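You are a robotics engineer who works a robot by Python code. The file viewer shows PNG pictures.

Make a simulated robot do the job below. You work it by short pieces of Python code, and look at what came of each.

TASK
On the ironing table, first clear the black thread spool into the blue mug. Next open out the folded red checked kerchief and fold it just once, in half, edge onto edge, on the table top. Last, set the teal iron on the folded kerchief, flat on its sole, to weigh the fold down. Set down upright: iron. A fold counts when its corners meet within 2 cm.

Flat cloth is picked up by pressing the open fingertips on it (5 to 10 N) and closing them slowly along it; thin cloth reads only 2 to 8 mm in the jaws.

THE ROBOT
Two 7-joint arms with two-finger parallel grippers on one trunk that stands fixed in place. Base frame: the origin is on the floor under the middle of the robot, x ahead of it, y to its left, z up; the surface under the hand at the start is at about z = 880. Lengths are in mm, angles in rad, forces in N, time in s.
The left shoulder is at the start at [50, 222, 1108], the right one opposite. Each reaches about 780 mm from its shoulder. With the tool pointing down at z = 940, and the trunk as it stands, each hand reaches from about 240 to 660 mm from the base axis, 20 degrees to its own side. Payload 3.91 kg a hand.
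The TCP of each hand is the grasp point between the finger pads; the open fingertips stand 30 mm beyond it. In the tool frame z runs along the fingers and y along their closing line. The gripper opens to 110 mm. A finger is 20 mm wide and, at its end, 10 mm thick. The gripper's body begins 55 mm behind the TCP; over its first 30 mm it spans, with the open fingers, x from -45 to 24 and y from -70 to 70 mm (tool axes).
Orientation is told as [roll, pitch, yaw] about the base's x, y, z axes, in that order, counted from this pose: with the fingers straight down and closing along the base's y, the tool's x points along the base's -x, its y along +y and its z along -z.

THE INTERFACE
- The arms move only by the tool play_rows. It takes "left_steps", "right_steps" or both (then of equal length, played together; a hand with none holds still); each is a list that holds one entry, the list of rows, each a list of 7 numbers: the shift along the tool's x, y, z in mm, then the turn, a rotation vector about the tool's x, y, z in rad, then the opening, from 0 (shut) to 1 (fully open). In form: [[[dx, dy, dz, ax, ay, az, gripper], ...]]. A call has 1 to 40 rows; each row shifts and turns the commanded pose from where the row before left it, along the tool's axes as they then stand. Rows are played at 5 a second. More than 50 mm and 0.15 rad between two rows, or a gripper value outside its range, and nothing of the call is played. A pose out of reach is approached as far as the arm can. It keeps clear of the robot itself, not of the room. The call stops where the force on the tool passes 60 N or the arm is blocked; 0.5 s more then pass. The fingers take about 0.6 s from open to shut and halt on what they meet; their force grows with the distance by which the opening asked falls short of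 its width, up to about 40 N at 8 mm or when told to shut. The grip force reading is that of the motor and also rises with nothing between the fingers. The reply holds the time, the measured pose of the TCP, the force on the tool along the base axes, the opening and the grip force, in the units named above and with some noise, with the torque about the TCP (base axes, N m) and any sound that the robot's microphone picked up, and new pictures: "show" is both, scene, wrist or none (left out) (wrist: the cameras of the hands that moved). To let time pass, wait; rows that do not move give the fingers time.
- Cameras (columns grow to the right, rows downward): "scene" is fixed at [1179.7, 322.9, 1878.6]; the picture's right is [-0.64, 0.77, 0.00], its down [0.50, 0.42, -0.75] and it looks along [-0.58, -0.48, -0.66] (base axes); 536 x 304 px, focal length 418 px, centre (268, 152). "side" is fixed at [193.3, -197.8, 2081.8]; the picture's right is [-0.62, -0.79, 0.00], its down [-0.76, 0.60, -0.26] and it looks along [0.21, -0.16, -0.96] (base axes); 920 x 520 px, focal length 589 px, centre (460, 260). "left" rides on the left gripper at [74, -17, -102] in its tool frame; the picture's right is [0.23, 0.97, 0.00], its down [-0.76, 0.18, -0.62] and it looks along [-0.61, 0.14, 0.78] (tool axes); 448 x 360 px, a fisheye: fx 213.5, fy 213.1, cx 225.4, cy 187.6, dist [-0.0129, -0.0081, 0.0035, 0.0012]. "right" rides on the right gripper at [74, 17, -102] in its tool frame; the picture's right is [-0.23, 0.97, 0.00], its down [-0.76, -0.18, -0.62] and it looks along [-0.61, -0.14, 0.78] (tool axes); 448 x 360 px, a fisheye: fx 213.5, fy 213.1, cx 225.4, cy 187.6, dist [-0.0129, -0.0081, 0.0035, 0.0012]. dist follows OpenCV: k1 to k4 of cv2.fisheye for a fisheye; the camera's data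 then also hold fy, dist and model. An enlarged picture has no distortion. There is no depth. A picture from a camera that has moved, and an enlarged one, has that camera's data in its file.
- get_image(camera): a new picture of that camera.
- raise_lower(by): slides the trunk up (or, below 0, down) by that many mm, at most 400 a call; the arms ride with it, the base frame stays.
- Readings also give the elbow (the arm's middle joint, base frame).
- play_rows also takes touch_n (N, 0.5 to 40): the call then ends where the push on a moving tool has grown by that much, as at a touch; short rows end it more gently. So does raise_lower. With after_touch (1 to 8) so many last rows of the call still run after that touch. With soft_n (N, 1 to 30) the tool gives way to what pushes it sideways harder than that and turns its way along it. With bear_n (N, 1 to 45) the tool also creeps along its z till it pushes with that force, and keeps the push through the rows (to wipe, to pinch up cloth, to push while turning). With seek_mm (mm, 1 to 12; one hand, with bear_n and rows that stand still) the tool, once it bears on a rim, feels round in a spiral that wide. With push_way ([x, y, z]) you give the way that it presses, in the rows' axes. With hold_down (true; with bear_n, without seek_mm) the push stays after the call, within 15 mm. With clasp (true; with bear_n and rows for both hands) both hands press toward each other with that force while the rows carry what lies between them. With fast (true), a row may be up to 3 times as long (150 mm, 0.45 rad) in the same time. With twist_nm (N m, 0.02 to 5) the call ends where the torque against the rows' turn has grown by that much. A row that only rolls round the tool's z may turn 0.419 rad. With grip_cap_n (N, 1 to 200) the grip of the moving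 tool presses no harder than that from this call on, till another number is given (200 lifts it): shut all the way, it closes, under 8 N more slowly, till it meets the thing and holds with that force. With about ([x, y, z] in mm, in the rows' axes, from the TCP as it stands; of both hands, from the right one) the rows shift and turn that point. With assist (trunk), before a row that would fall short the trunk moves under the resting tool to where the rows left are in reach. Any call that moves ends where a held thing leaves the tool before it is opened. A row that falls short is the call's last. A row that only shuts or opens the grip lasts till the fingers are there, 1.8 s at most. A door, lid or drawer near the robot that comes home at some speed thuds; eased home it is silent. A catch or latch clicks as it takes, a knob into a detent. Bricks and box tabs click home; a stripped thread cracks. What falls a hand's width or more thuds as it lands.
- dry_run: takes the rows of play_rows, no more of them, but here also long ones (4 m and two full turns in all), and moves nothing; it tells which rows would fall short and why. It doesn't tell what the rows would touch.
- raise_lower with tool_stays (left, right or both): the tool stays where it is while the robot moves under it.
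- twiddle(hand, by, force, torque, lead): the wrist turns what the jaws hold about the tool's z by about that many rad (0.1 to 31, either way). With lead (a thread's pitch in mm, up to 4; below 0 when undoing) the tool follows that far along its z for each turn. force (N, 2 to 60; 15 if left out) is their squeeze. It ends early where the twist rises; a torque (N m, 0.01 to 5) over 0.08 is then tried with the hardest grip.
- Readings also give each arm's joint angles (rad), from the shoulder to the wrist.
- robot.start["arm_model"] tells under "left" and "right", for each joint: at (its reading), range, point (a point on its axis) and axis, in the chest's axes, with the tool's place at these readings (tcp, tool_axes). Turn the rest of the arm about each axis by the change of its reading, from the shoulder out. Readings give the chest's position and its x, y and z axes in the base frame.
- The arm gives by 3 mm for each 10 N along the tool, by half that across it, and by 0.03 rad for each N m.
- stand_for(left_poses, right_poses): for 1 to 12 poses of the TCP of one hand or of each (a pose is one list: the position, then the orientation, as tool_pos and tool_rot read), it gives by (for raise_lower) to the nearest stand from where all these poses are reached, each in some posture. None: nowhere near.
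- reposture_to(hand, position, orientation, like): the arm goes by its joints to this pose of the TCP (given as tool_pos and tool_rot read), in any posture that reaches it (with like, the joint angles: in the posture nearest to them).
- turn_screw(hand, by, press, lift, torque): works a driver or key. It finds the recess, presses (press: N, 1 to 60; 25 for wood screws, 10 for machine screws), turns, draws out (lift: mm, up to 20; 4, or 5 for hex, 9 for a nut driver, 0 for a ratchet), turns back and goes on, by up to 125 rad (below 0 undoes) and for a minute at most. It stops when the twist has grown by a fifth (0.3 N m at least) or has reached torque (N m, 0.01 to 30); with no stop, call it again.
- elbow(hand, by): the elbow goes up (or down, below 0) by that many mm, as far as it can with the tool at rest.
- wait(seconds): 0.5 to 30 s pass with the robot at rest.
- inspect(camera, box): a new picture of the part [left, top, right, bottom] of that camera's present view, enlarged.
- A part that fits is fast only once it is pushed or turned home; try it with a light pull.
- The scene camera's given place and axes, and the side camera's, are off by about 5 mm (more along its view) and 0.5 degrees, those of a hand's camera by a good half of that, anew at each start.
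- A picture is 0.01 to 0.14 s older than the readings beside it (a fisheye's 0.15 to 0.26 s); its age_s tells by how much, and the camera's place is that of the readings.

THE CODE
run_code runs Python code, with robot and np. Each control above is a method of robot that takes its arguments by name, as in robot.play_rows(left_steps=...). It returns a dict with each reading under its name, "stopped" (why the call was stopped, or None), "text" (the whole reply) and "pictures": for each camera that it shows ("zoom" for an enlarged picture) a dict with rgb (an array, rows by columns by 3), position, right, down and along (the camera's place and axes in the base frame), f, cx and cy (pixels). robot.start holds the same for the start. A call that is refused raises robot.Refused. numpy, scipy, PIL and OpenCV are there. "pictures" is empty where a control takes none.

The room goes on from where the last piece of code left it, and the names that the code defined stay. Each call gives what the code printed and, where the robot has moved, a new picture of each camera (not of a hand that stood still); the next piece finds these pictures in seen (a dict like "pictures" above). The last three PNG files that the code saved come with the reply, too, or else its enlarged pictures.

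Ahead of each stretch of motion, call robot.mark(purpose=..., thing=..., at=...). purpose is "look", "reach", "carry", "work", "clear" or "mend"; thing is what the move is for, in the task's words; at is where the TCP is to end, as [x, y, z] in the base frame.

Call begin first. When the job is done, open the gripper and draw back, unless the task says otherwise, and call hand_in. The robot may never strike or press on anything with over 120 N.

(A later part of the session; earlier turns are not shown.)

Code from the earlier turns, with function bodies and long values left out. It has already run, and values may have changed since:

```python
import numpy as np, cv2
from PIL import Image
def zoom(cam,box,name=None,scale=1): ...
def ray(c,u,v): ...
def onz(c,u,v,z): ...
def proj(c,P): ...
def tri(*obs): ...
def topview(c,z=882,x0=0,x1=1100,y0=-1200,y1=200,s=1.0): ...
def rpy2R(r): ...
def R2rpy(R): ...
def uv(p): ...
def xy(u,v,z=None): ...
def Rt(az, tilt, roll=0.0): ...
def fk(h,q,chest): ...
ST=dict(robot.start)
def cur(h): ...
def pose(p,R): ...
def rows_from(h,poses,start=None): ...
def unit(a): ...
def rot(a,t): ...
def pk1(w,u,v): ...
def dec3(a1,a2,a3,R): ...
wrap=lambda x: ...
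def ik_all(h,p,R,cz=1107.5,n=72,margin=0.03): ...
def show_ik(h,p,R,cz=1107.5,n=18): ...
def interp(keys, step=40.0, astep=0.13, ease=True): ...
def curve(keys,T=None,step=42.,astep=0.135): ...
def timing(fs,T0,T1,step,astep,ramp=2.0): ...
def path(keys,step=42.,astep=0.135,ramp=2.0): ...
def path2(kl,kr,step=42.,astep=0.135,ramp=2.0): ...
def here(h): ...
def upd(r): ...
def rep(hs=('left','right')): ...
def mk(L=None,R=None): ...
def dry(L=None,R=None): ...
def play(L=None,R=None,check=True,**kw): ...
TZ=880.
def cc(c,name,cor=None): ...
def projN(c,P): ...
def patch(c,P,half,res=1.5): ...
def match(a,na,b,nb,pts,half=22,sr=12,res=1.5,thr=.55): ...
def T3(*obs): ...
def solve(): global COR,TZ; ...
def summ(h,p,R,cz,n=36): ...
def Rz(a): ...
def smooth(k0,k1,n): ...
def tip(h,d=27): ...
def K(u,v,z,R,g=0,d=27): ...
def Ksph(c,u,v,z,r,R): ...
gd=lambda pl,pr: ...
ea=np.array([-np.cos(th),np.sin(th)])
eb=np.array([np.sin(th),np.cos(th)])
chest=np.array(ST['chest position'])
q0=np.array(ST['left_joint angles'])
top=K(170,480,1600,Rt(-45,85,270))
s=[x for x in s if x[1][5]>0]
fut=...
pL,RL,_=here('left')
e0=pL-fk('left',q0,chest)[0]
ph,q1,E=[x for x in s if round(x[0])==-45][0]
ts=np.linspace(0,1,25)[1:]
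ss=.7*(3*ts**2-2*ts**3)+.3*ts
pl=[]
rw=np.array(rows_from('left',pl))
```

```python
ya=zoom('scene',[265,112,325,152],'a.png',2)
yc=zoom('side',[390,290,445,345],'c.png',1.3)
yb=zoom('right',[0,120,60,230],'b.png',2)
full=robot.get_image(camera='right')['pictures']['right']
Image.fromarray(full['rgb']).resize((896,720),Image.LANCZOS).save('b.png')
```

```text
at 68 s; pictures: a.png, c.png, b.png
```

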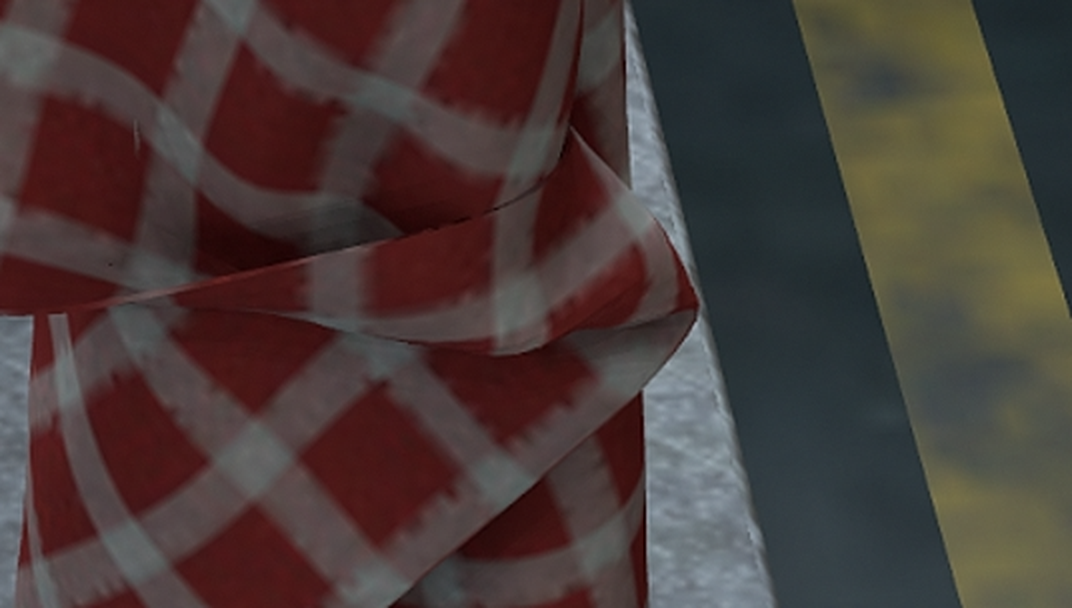

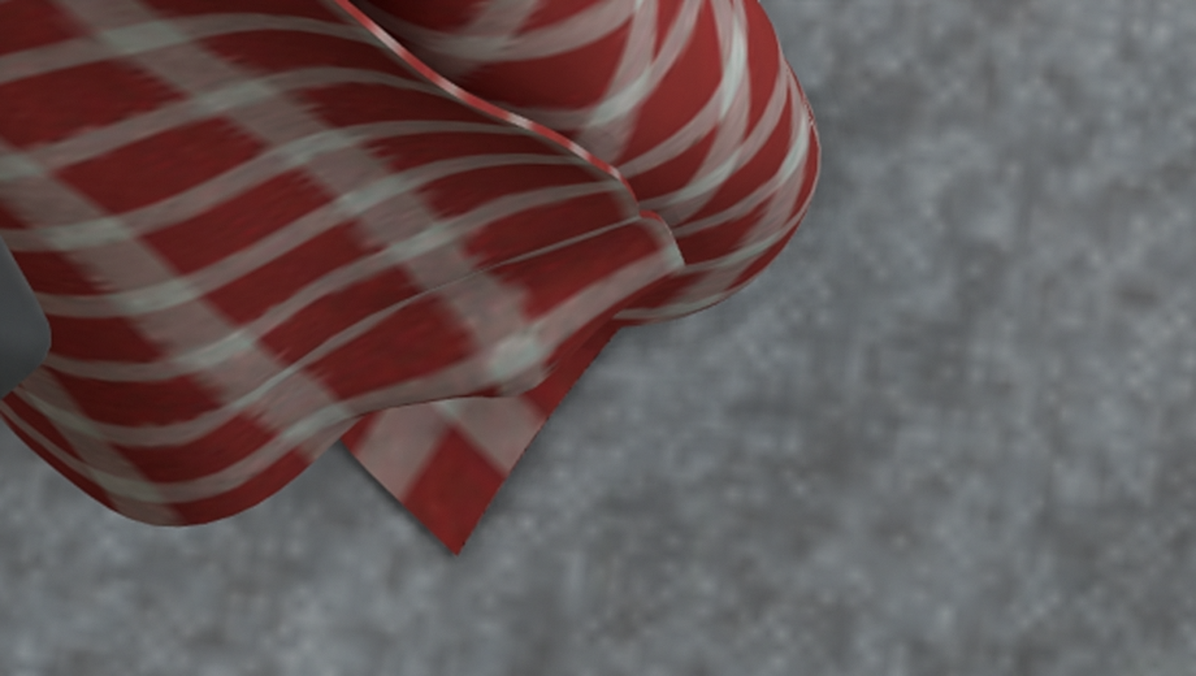

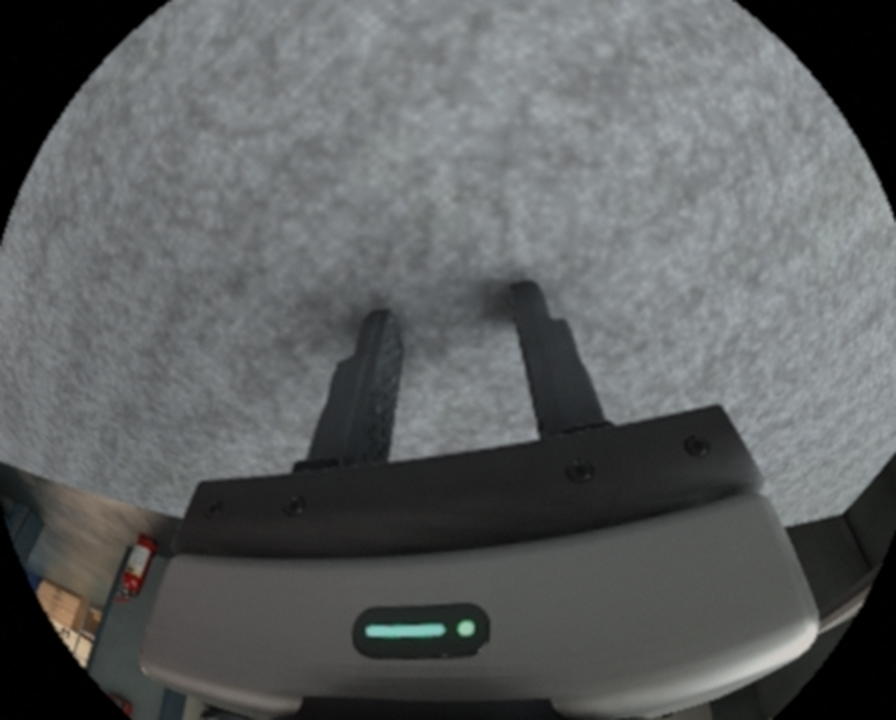

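```python
c=cc(yc,'side')
for n,(u,v,z) in dict(c1=(683,265,965),kink=(640,214,990),e1=(615,175,1020),e2=(520,120,1075),e3=(430,75,1130),e4=(340,0,1190),s1a=(500,358,965),s1b=(310,432,960),s1c=(170,520,940),s2a=(610,185,1015),s2b=(420,250,1015),s2c=(220,358,1015),pleat=(820,150,930),pleat2=(700,310,920),c2=(458,555,880)).items():
    P=onz(c,u/1.3,v/1.3,z);print(n,uv(P).round())
print(uv(tip('left')))
```

```text
c1 [ 82. 466. 965.]
kink [ 87. 468. 990.]
e1 [  89.  468. 1020.]
e2 [  99.  464. 1075.]
e3 [ 106.  459. 1130.]
e4 [ 111.  455. 1190.]
s1a [108. 448. 965.]
s1b [136. 434. 960.]
s1c [159. 420. 940.]
s2a [  90.  468. 1015.]
s2b [ 117.  455. 1015.]
s2c [ 144.  435. 1015.]
pleat [ 65. 493. 930.]
pleat2 [ 81. 466. 920.]
c2 [119. 428. 880.]
[ 167.27  481.21 1599.91]
at 68 s; pictures: none, as the robot has not moved
```

```python
c1=xy(82,466,972);RR=Rt(73,72,180)
pre=c1-105*RR[:,2]
p,R,g=here('right')
kr=[(p,R,g),(p*.7+pre*.3+[0,0,40],Rt(65,22,240),.3),(pre,RR,.2)]
pr=path(kr);print(len(pr),uv(pre))
robot.mark(purpose='reach',thing='red checked kerchief, second hanging corner',at=[float(x) for x in c1-12*RR[:,2]])
r=play(R=pr)
if r:
    yb=zoom('right',[150,40,310,190],'b.png',2)
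    yc=zoom('side',[390,270,490,345],'c.png',1.3)
```

```text
18 [  -6.17  512.88 1004.45]
right pos [ 356.4 -366.8 1007.5] uv [  -7.  511. 1008.] z-axis [ 0.28  0.91 -0.31] F [-0.2, -0.3, -0.3] w 22.7 gf 0.0 elbow [65.0, -519.4, 1228.5] q [1.494, 1.576, -2.086, 1.576, -0.115, 1.159, -2.089]
t 71.8 chest [0.4, -0.9, 1238.6] stopped None
  > right joints allow a turn about the tool's z of: [5.061, -0.873]
at 72 s; pictures: scene, right, side, b.png, c.png
```

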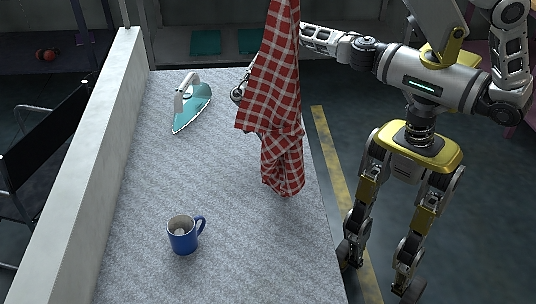

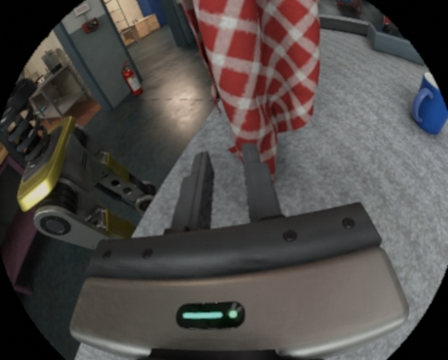

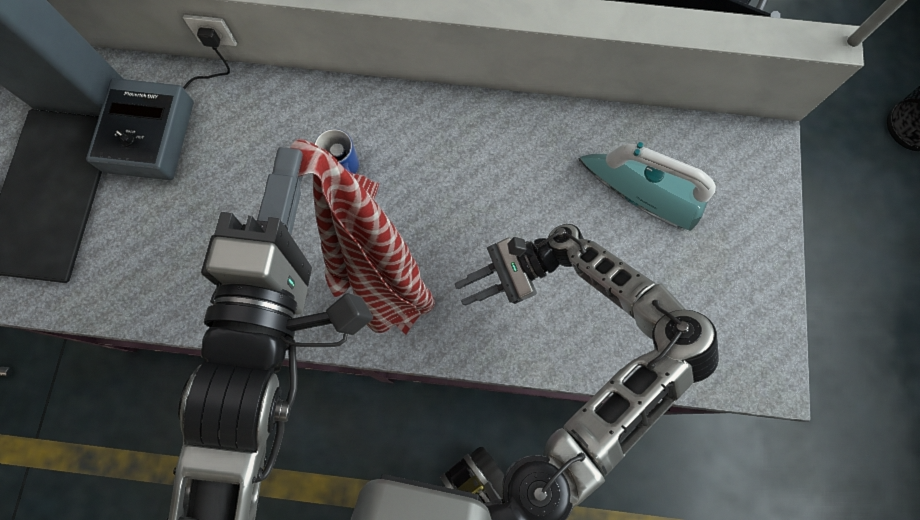

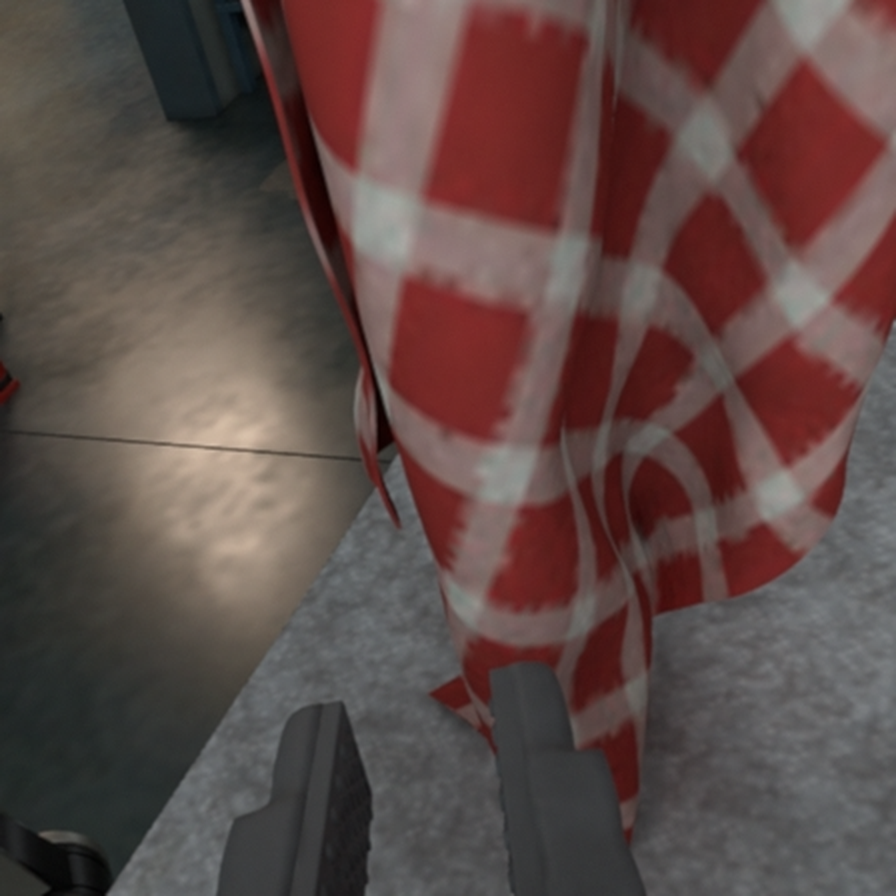

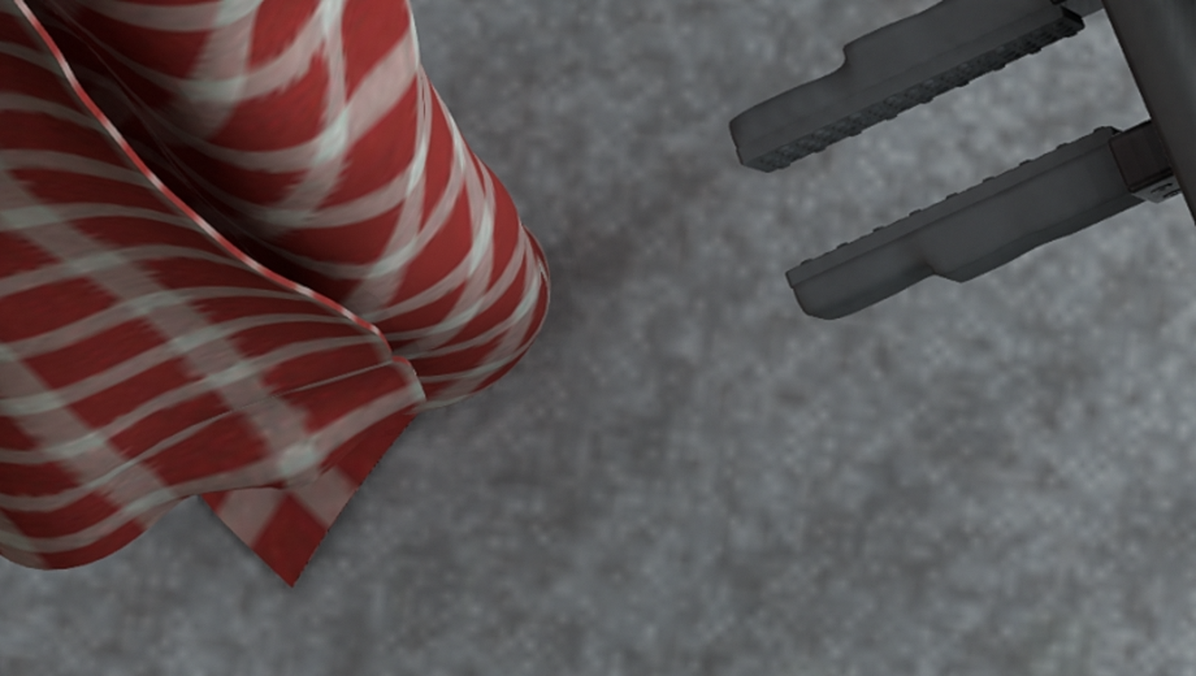

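```python
for i in range(3): z=robot.get_image(camera='side')
yb=zoom('right',[195,75,275,175],'b.png',2)
yc=zoom('side',[395,280,475,340],'c.png',1.3)
```

```text
at 72 s; pictures: b.png, c.png
```

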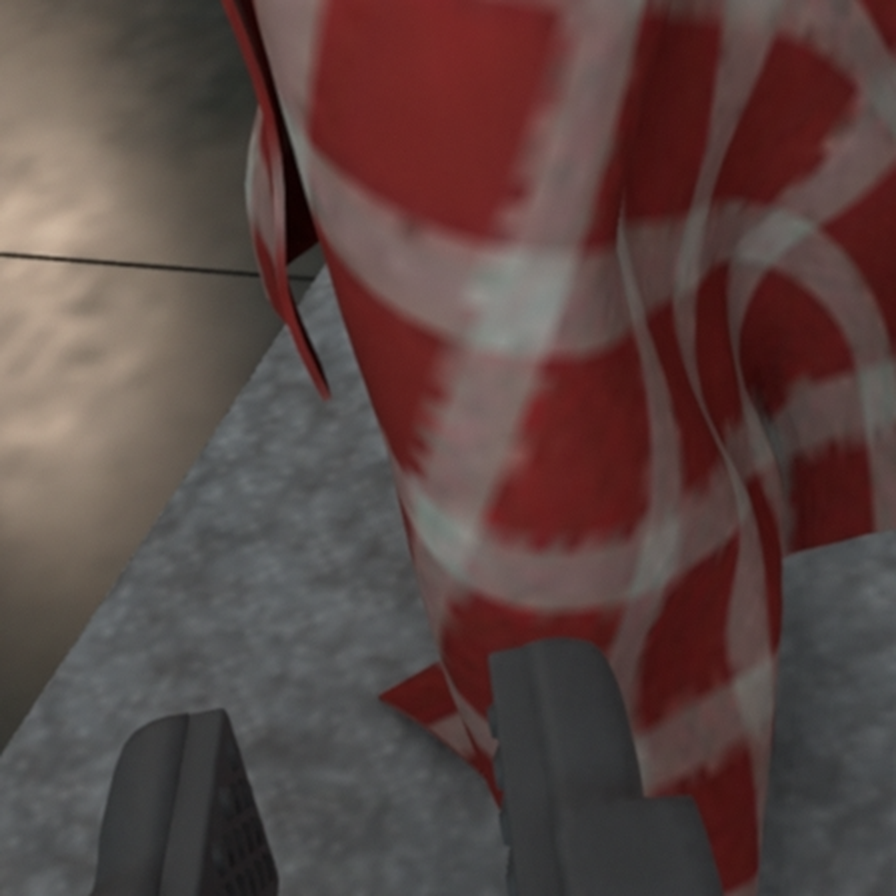

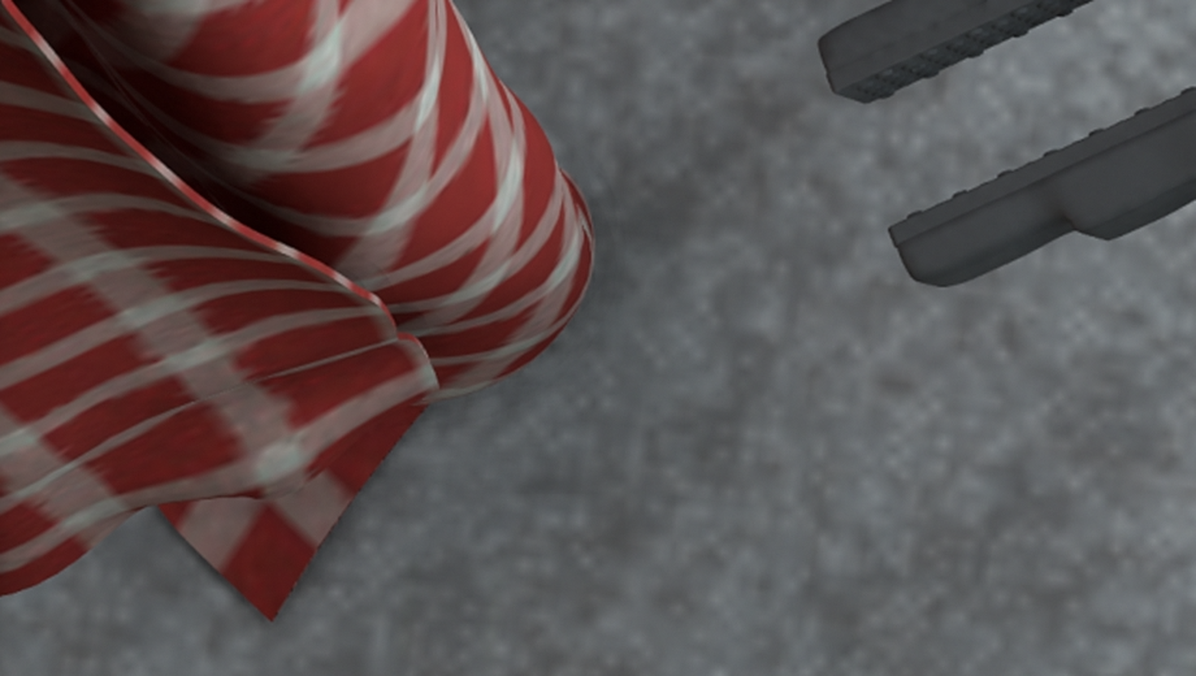

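```python
pR,RR,g=here('right')
cb=cc(yb,'right');cs=cc(yc,'side')
im=cv2.resize(yc['rgb'],None,fx=1.3,fy=1.3,interpolation=cv2.INTER_CUBIC)
for n,(u,v) in dict(tip=(330,399),a=(290,320),b=(282,200),c=(265,105),d=(228,0)).items():
    o,d=ray(cb,u/2,v/2)
    for s_ in range(150,300,10):
        P=o+d*s_;w=proj(cs,P)*1.3;cv2.circle(im,(int(w[0]),int(w[1])),3,(255,255,0) if n=='tip' else (0,255,255),-1)
        if s_%20==0 and n=='tip': cv2.putText(im,str(s_),(int(w[0]),int(w[1])+20),0,.5,(255,255,0),1)
Image.fromarray(im).save('a.png')
for n,o in dict(c1=[(yb,'right',330/2,399/2),(yc,'side',432/1.3,403/1.3)],c2=[(yb,'right',379/2,696/2),(yc,'side',272/1.3,621/1.3)],
  tipA=[(yb,'right',222/2,709/2),(yc,'side',889/1.3,228/1.3)],tipB=[(yb,'right',490/2,655/2),(yc,'side',832/1.3,88/1.3)]).items():
    X,e=T3(*o);print(n,X,uv(X),e,'tool',RR.T@(X-pR))
```

```text
c1 [ 384.7 -259.8  976.1] [ 88.32 455.73 976.1 ] [1.3, 1.3] tool [  4.5   -4.15 114.88]
c2 [ 386.9 -218.3  879.6] [119.22 427.94 879.6 ] [0.3, 0.3] tool [-74.71 -14.08 183.2 ]
tipA [ 354.9 -334.8 1005.3] [  14.21  487.69 1005.3 ] [0.1, 0.1] tool [  7.27 -10.78  29.36]
tipB [ 378.9 -342.  1005.3] [  26.09  509.75 1005.3 ] [0.3, 0.3] tool [ 7.33 14.28 29.47]
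at 72 s; pictures: a.png
```

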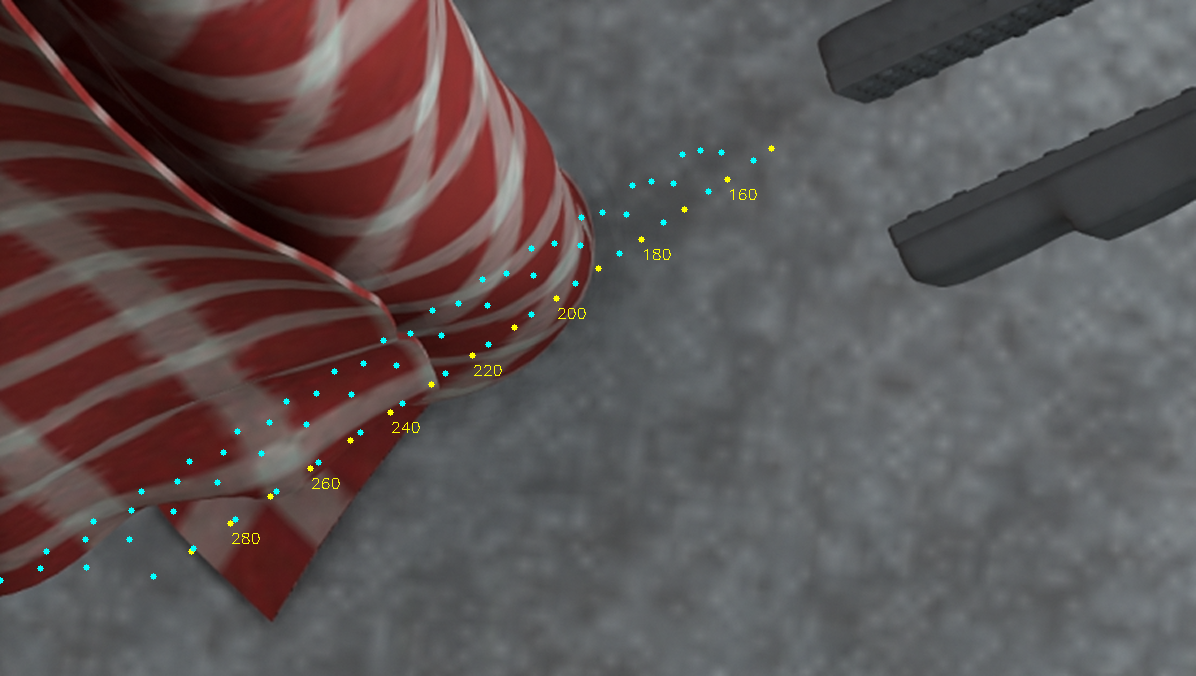

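```python
W=[(3,-5,10),(10,-17,36),(15,-25,60),(16,-24,71),(16,-17,75),(16,-13,80),(16,-12,90),(16,-12,98)]
pr=[(pR+RR@np.array(w,float),RR,g) for w in W]
r=play(R=pr)
yb=zoom('right',[175,85,275,195],'b.png',2)
yc=zoom('side',[385,280,475,345],'c.png',1.3)
```

```text
right pos [ 372.4 -270.8  990.2] uv [ 72. 455. 990.] z-axis [ 0.28  0.91 -0.31] F [-0.1, 0.6, 0.0] w 22.7 gf 0.0 elbow [99.0, -516.7, 1221.7] q [1.415, 1.456, -2.059, 1.791, -0.044, 0.831, -2.129]
t 73.9 chest [0.4, -0.9, 1238.6] stopped None
  > right joints allow a turn about the tool's z of: [5.236, -0.873]
at 75 s; pictures: scene, right, side, b.png, c.png
```

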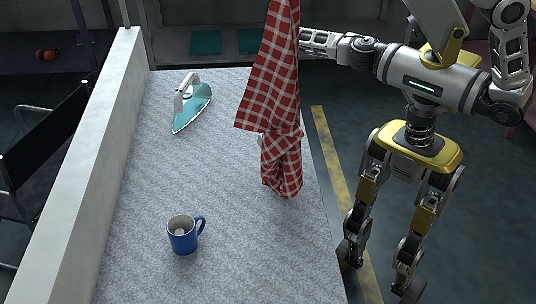

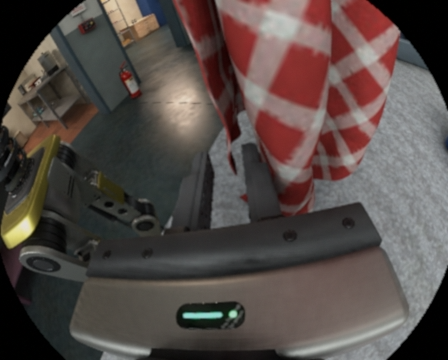

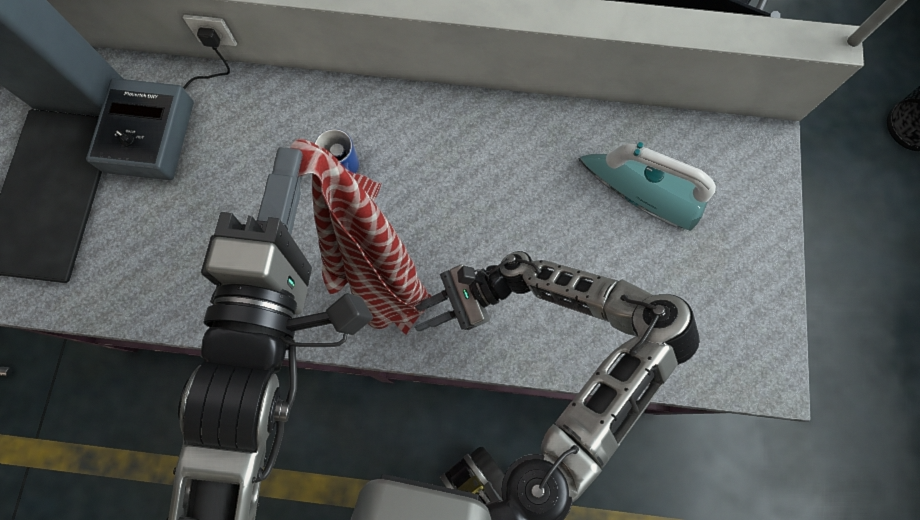

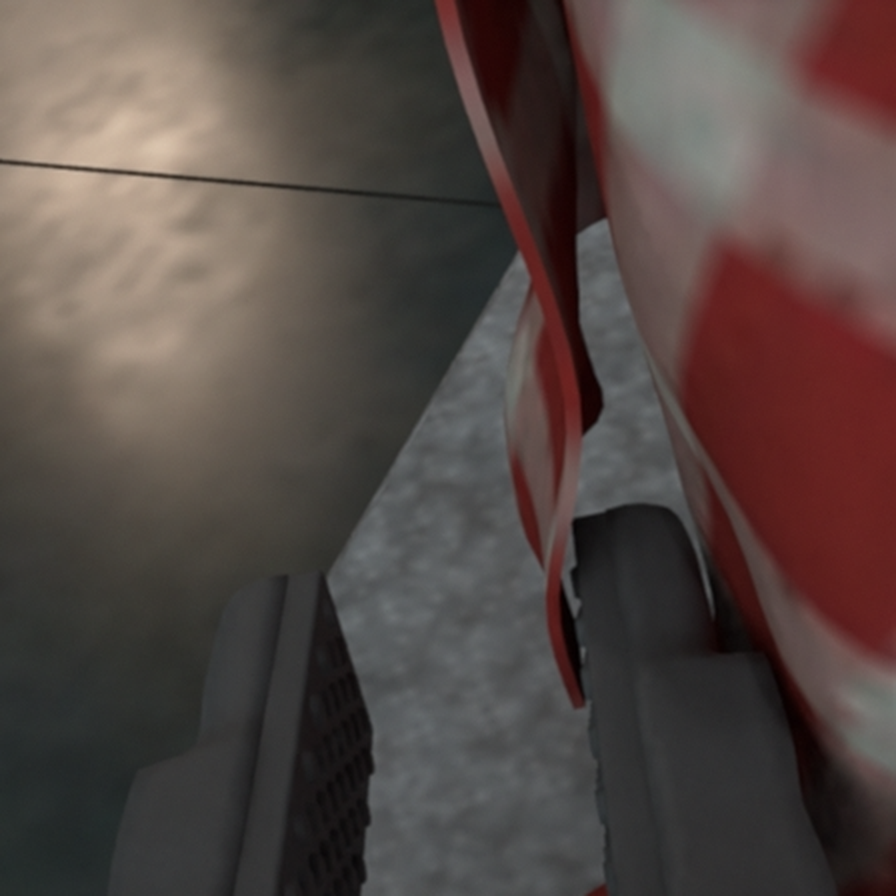

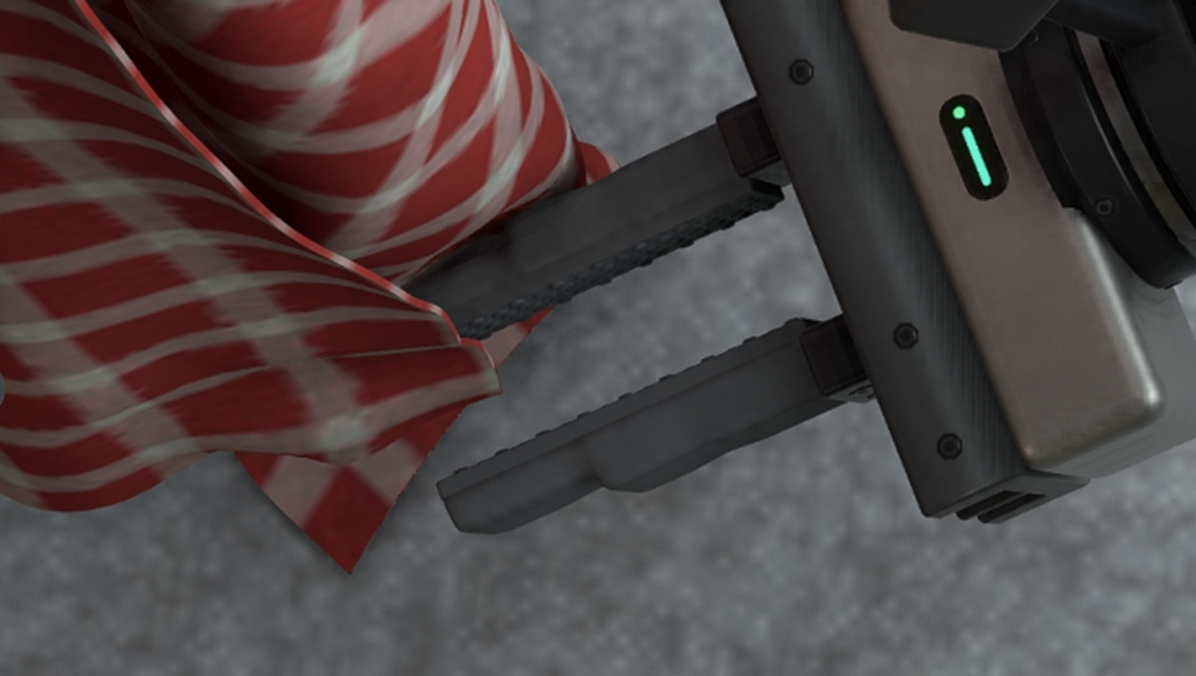

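```python
X,e=T3((yb,'right',581/2,707/2),(yc,'side',500/1.3,392/1.3));p,R,g=here('right');print(R.T@(X-p),e)
pg=p+R@[-1,4,5]
r=play(R=[(p+R@[-1,1,5],R,g),(pg,R,.1),(pg,R,0)])
yb=zoom('right',[175,85,275,195],'b.png',2)
yc=zoom('side',[385,280,475,345],'c.png',1.3)
print(uv(tip('left')),uv(tip('right')),np.linalg.norm(tip('left',22)-tip('right',22)))
```

```text
[-6.96  8.   19.01] [4.8, 4.8]
right pos [ 379.  -266.8  988.1] uv [ 79. 457. 988.] z-axis [ 0.27  0.91 -0.3 ] F [0.8, 0.4, 0.3] w 1.8 gf 39.5 elbow [108.6, -516.3, 1220.3] q [1.405, 1.433, -2.056, 1.778, -0.024, 0.824, -2.147]
t 76.5 chest [0.5, -0.9, 1238.6] stopped None
  > right joints allow a turn about the tool's z of: [5.236, -0.873]
[ 167.42  480.93 1600.01] [101.97 444.44 979.87] 623.6459073905348
at 77 s; pictures: scene, right, side, b.png, c.png
```

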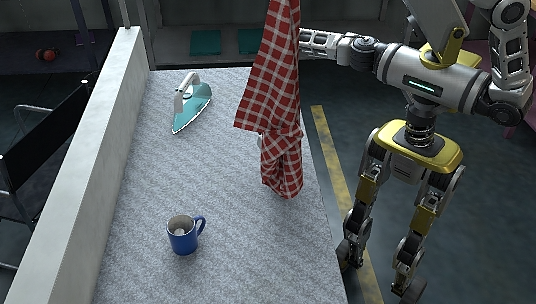

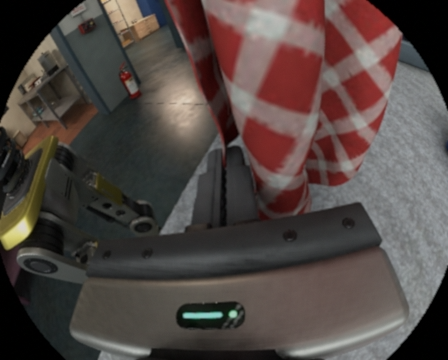

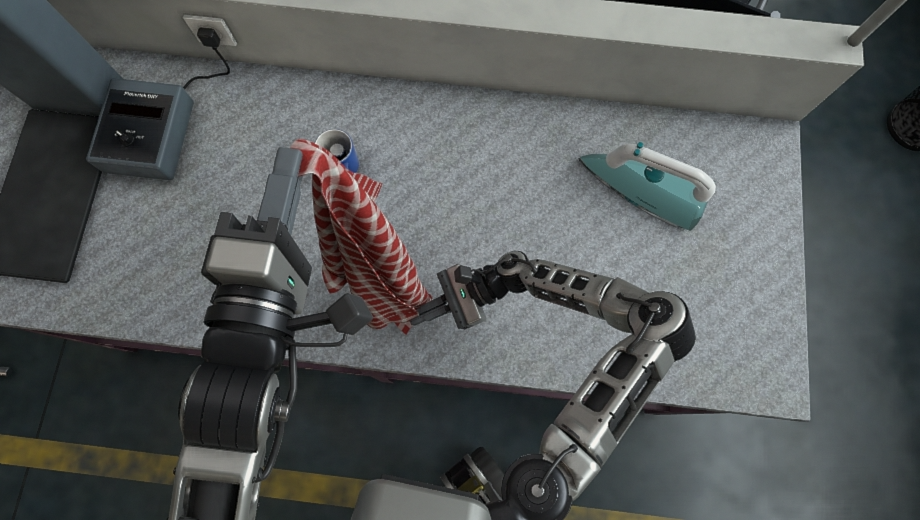

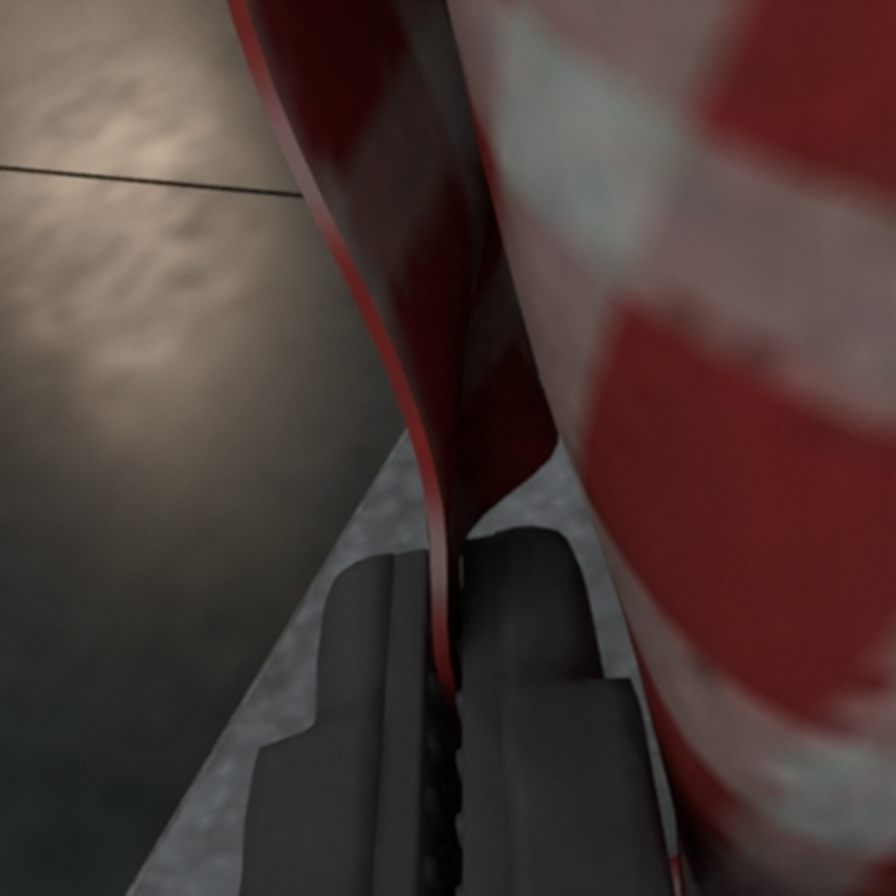

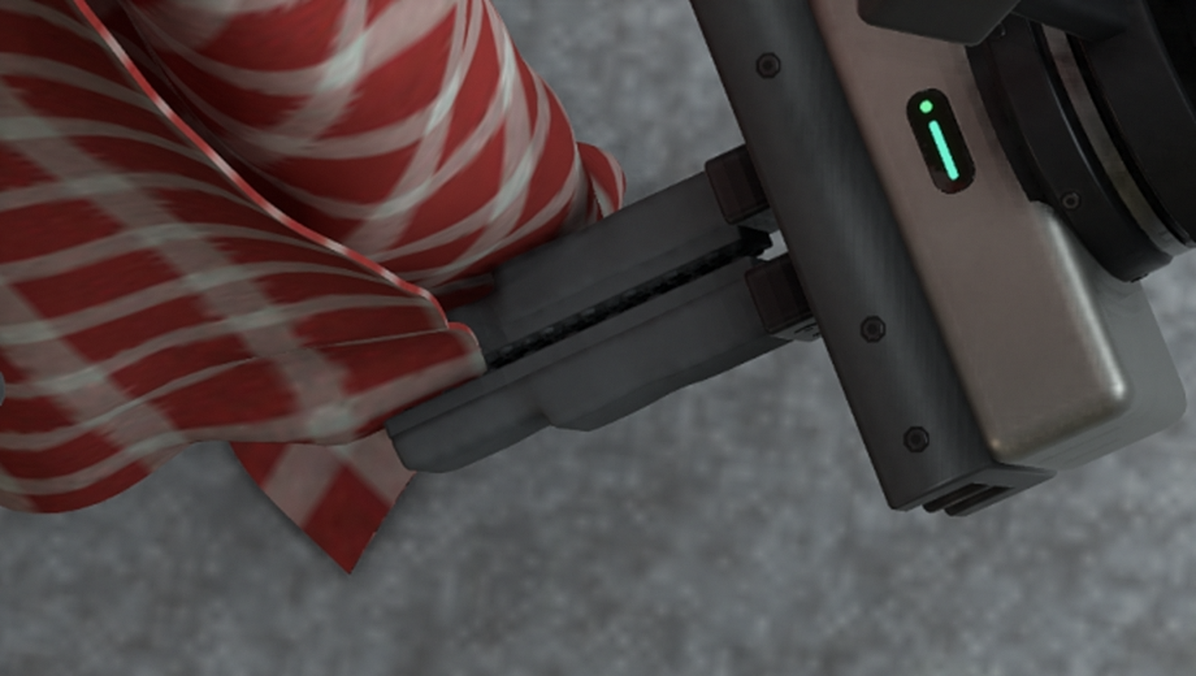

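```python
N0=np.array([302.,392.])   # left grip over the near line of the final fold
def pair(b,h,tl,tr,W=622,azl=-15,azr=-15,a=0,gl=0,gr=0):
    l=N0+eb*b+ea*a;r_=l+ea*W
    return K(l[0],l[1],TZ+h,Rt(azl,tl,270+(azl+15)*np.cos(np.radians(tl))),gl,22),K(r_[0],r_[1],TZ+h,Rt(azr,tr,90+(azr+15)*np.cos(np.radians(tr))),gr,22)
hang=pair(130,520,85,80,azl=-22,azr=-25)
Lm=[(215,470,1570),(290,480,1480)]
def Ks(c,u,v,z,r_,R):
    q=np.array([u,v,z])-np.array(c);q=np.array(c)+q*r_/np.linalg.norm(q);return K(*q,R,0,22)
klC=[here('left'),K(*Lm[0],Rt(-40,85,270),0,22),K(*Lm[1],Rt(-30,85,270),0,22),hang[0]]
krC=[here('right'),Ks(Lm[0],-30,540,1030,618,Rt(45,70,160)),Ks(Lm[1],-140,690,1200,618,Rt(5,72,120)),hang[1]]
seq=[pair(230,480,85,85,azl=-25,azr=-35),pair(60,300,65,60),pair(-100,130,40,35),pair(-235,15,20,15),pair(-120,240,45,45),pair(0,460,70,70),pair(225,240,75,75,azl=-25,azr=-30),pair(100,150,55,55),pair(0,14,42,42)]
print(dry(klC[1:]+[x[0] for x in seq],krC[1:]+[x[1] for x in seq]))
for x in [hang]+seq: print(uv(x[0][0]).round(),uv(x[1][0]).round(),summ('right',x[1][0],x[1][1],1238,n=24))
```

```text
every row is in reach
[ 358.  484. 1401.] [-179.  795. 1403.] d485 -180 -165 -105 -90 -75 -15 0 45* 60* 75* 90* 105* 120* 135 150 165
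[ 410.  571. 1361.] [-125.  881. 1361.] d521 -105 -90 -75 -30 -15 0 15* 45* 60* 75* 90 90* 105 105* 120 135 150 165
[ 322.  427. 1188.] [-216.  738. 1190.] d442 -180 -165 -150 -60 -45 -30 -15 0 0* 15* 30* 45* 60* 75* 90* 105* 120 120* 135 135* 150 165
[ 245.  293. 1026.] [-293.  605. 1027.] d393 -105 -90 -75 -60 -45 -45* -30 -30* -15 -15* 0* 15* 45* 60* 75* 90* 105* 120 120* 135 135* 150 150* 165
[181. 182. 914.] [-357.  495.  915.] d392 -135 -120 -105 -90 -75 -60 -45 -45* -30 -30* -15 -15* 0* 30* 45* 60* 75* 90* 105 120 135 150 165
[ 234.  275. 1134.] [-304.  586. 1134.] d373 -75 -60 -45 -30 -15 45* 60* 75* 90* 105* 120 120* 135 135* 150 150* 165 165*
[ 292.  374. 1346.] [-247.  685. 1346.] d435 -180 -165 -45 -30 -15 60* 75* 90* 105* 120* 135 135* 150 150* 165
[ 407.  567. 1125.] [-130.  877. 1125.] d514 -180 -165 -60 -45 -30 -15 -15* 0* 15* 30* 45* 90 105 120 135 150 165
[ 343.  463. 1041.] [-196.  774. 1041.] d479 -180 -165 -75 -60 -45 -30 -30* -15 -15* 0 0* 15 15* 30 30* 60* 75* 90 90* 105 105* 120 120* 135 150 165
[295. 379. 909.] [-244.  690.  909.] d468 -180 -165 -105 -90 -75 -60 -45 -30 -15 -15* 0 0* 15 15* 30* 60* 75* 90 90* 105 105* 120 120* 135 135* 150 165
at 77 s; pictures: scene, side
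```

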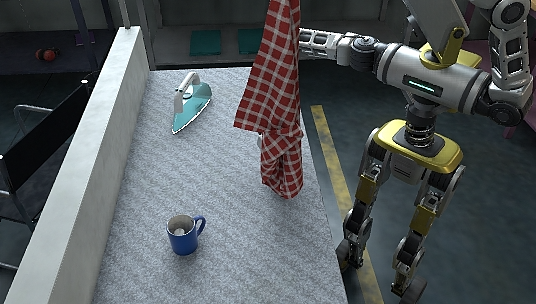

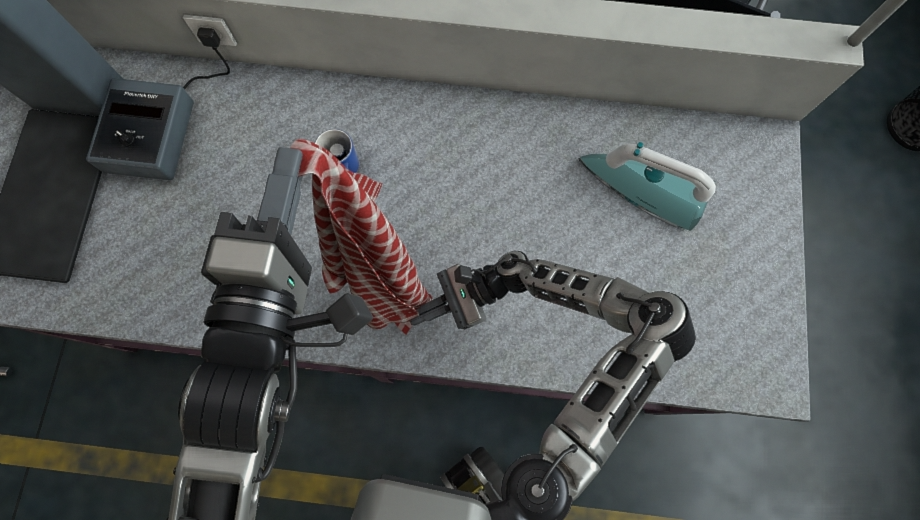

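```python
def gp(k): return k[0]+22*k[1][:,2]
def limit(pl,pr,W):
    out=[]
    for a,b in zip(pl,pr):
        d=gp(b)-gp(a);n=np.linalg.norm(d)
        out.append((b[0]-(d*(n-W)/n if n>W else 0),b[1],b[2]))
    return out
pl,pr=path2(klC,krC,step=36,ramp=3);pr=limit(pl,pr,622)
print(len(pl),[round(np.linalg.norm(gp(a)-gp(b))) for a,b in zip(pl,pr)],dry(pl+[x[0] for x in seq],pr+[x[1] for x in seq]))
robot.mark(purpose='work',thing='red checked kerchief: open it out between both hands',at=[float(x) for x in pr[-1][0]])
r=play(pl,pr)
```

```text
22 [622, 622, 621, 620, 619, 618, 618, 617, 616, 616, 617, 618, 619, 617, 615, 614, 614, 615, 617, 619, 621, 622] every row is in reach
left pos [ 596.2  -88.1 1400.8] uv [ 359.  484. 1401.] z-axis [ 0.92 -0.37 -0.09] F [0.2, -0.3, -0.3] w 2.0 gf 39.9 elbow [248.0, 210.2, 1460.3] q [2.457, 0.014, -2.187, 1.382, -2.292, 0.574, 0.25]
right pos [ 434.1 -690.4 1403.2] uv [-181.  795. 1403.] z-axis [ 0.89 -0.42 -0.18] F [0.9, 0.0, -0.3] w 2.2 gf 40.0 elbow [13.6, -474.9, 1386.1] q [0.36, 2.143, -0.41, 1.328, -1.089, 0.307, -1.567]
t 81.7 chest [0.4, -0.9, 1237.4] stopped None
  > left joints allow a turn about the tool's z of: [3.665, -3.84]
  > right joints allow a turn about the tool's z of: [6.283, -1.571]
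at 82 s; pictures: scene, right, left, side
```

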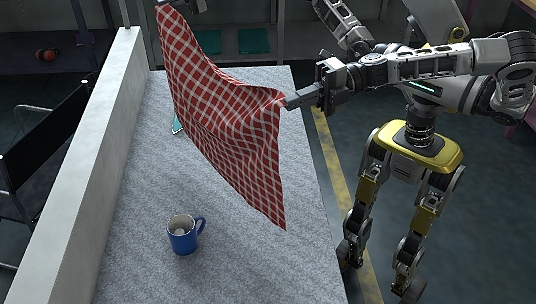

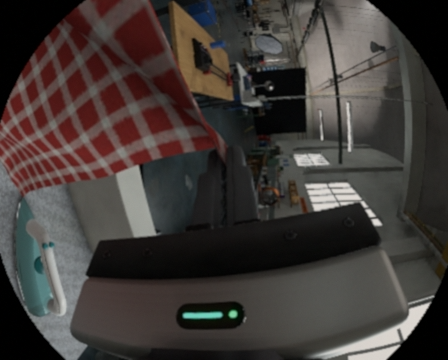

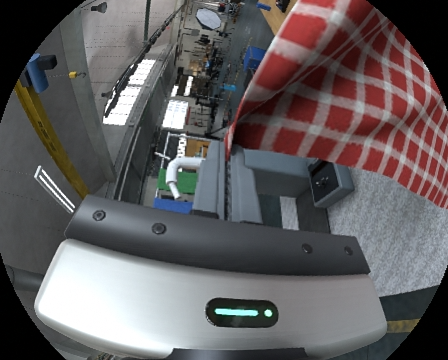

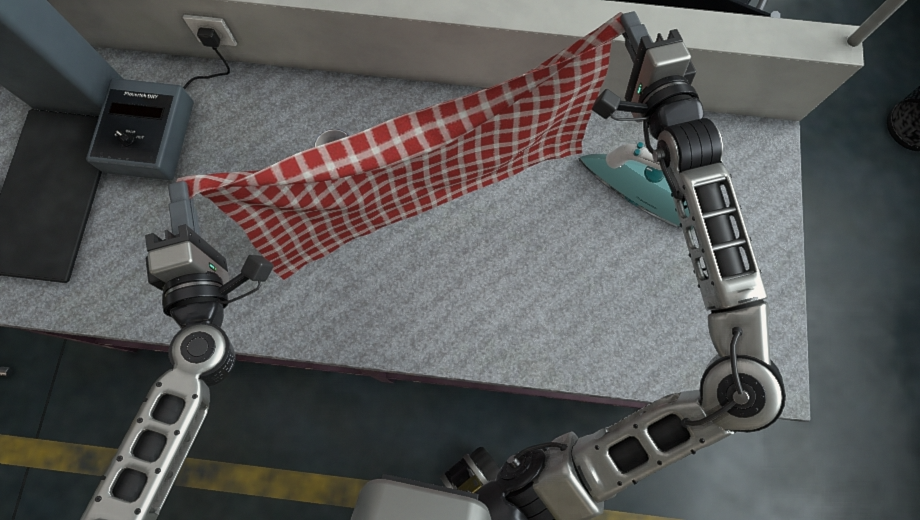

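```python
for i in range(3): z=robot.get_image(camera='side')
ya=zoom('scene',[130,0,330,240],'a.png',2.2)
yc=zoom('side',[160,0,660,290],'c.png',1.4)
print(np.linalg.norm(tip('left',22)-tip('right',22)))
```

```text
624.8178106316486
at 84 s; pictures: a.png, c.png
```

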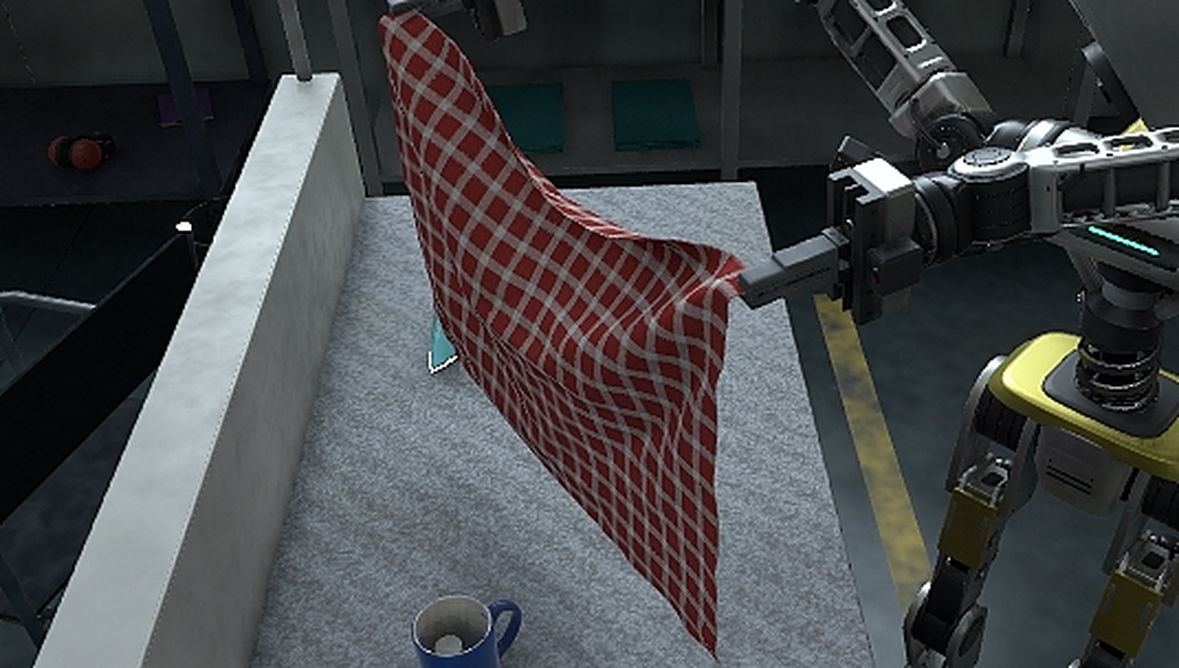

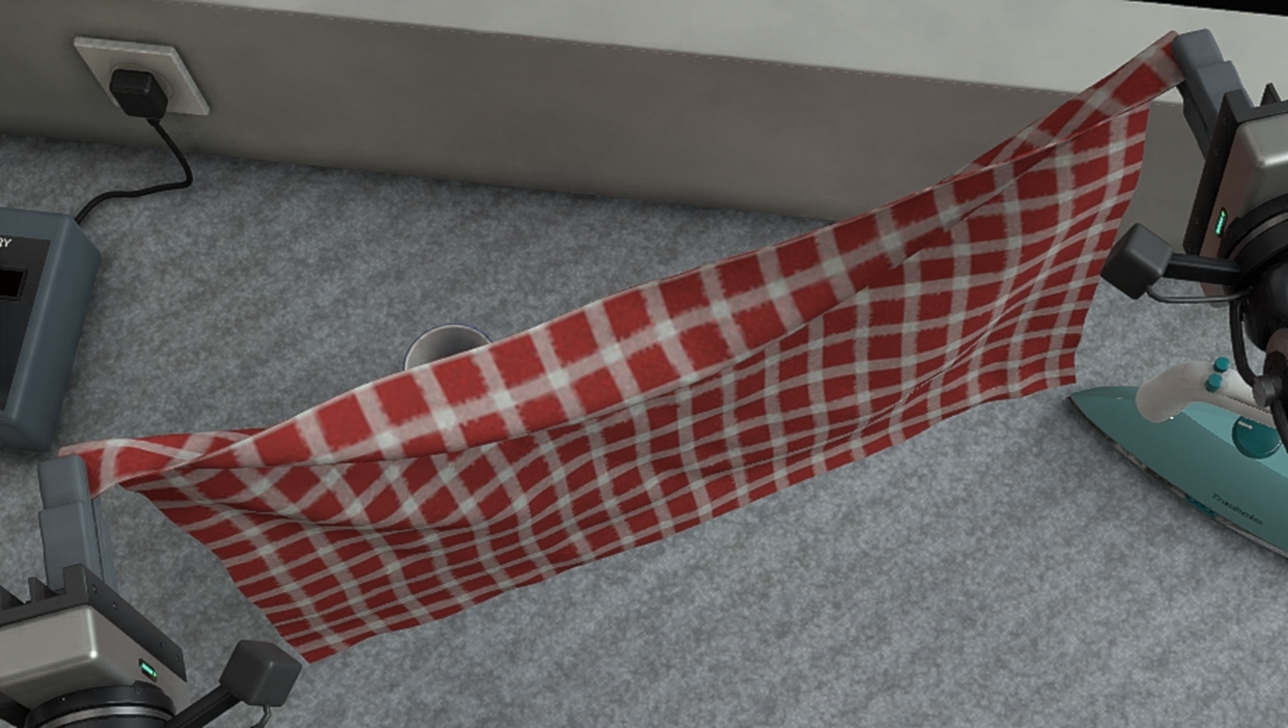

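```python
zr=robot.get_image(camera='right')['pictures']['right']
BL,e=T3((yc,'side',308/1.4,663/1.4),(ya,'scene',716/2.2,660/2.2));print(uv(BL),e)
BR,e=T3((yc,'side',1075/1.4,381/1.4),(ya,'scene',436/2.2,315/2.2));print(uv(BR),e)
print('with hand cam',proj(cc(zr,'right'),BR));print(np.linalg.norm(BL-BR))
for n,(u,v) in dict(m=(650,283),q1=(355,392),q3=(885,203)).items():
    print(n,[ (z,(uv(onz(cc(yc,'side'),u/1.4,v/1.4,z))[:2]-N0)@eb) for z in (1380,1350,1320)])
yb=zoom('right',[0,130,120,250],'b.png',2)
```

```text
[377.31 525.1  976.1 ] [2.8, 2.8]
[-195.37  832.19  984.2 ] [6.4, 6.4]
with hand cam [ 24.2  194.15]
649.8791118354244
m [(1380, np.float64(127.48706301334761)), (1350, np.float64(143.9279905895703)), (1320, np.float64(160.36891816579285))]
q1 [(1380, np.float64(129.52000863399408)), (1350, np.float64(146.04807254596685)), (1320, np.float64(162.57613645793967))]
q3 [(1380, np.float64(122.03936224666249)), (1350, np.float64(138.2467898815923)), (1320, np.float64(154.45421751652177))]
at 84 s; pictures: b.png
```

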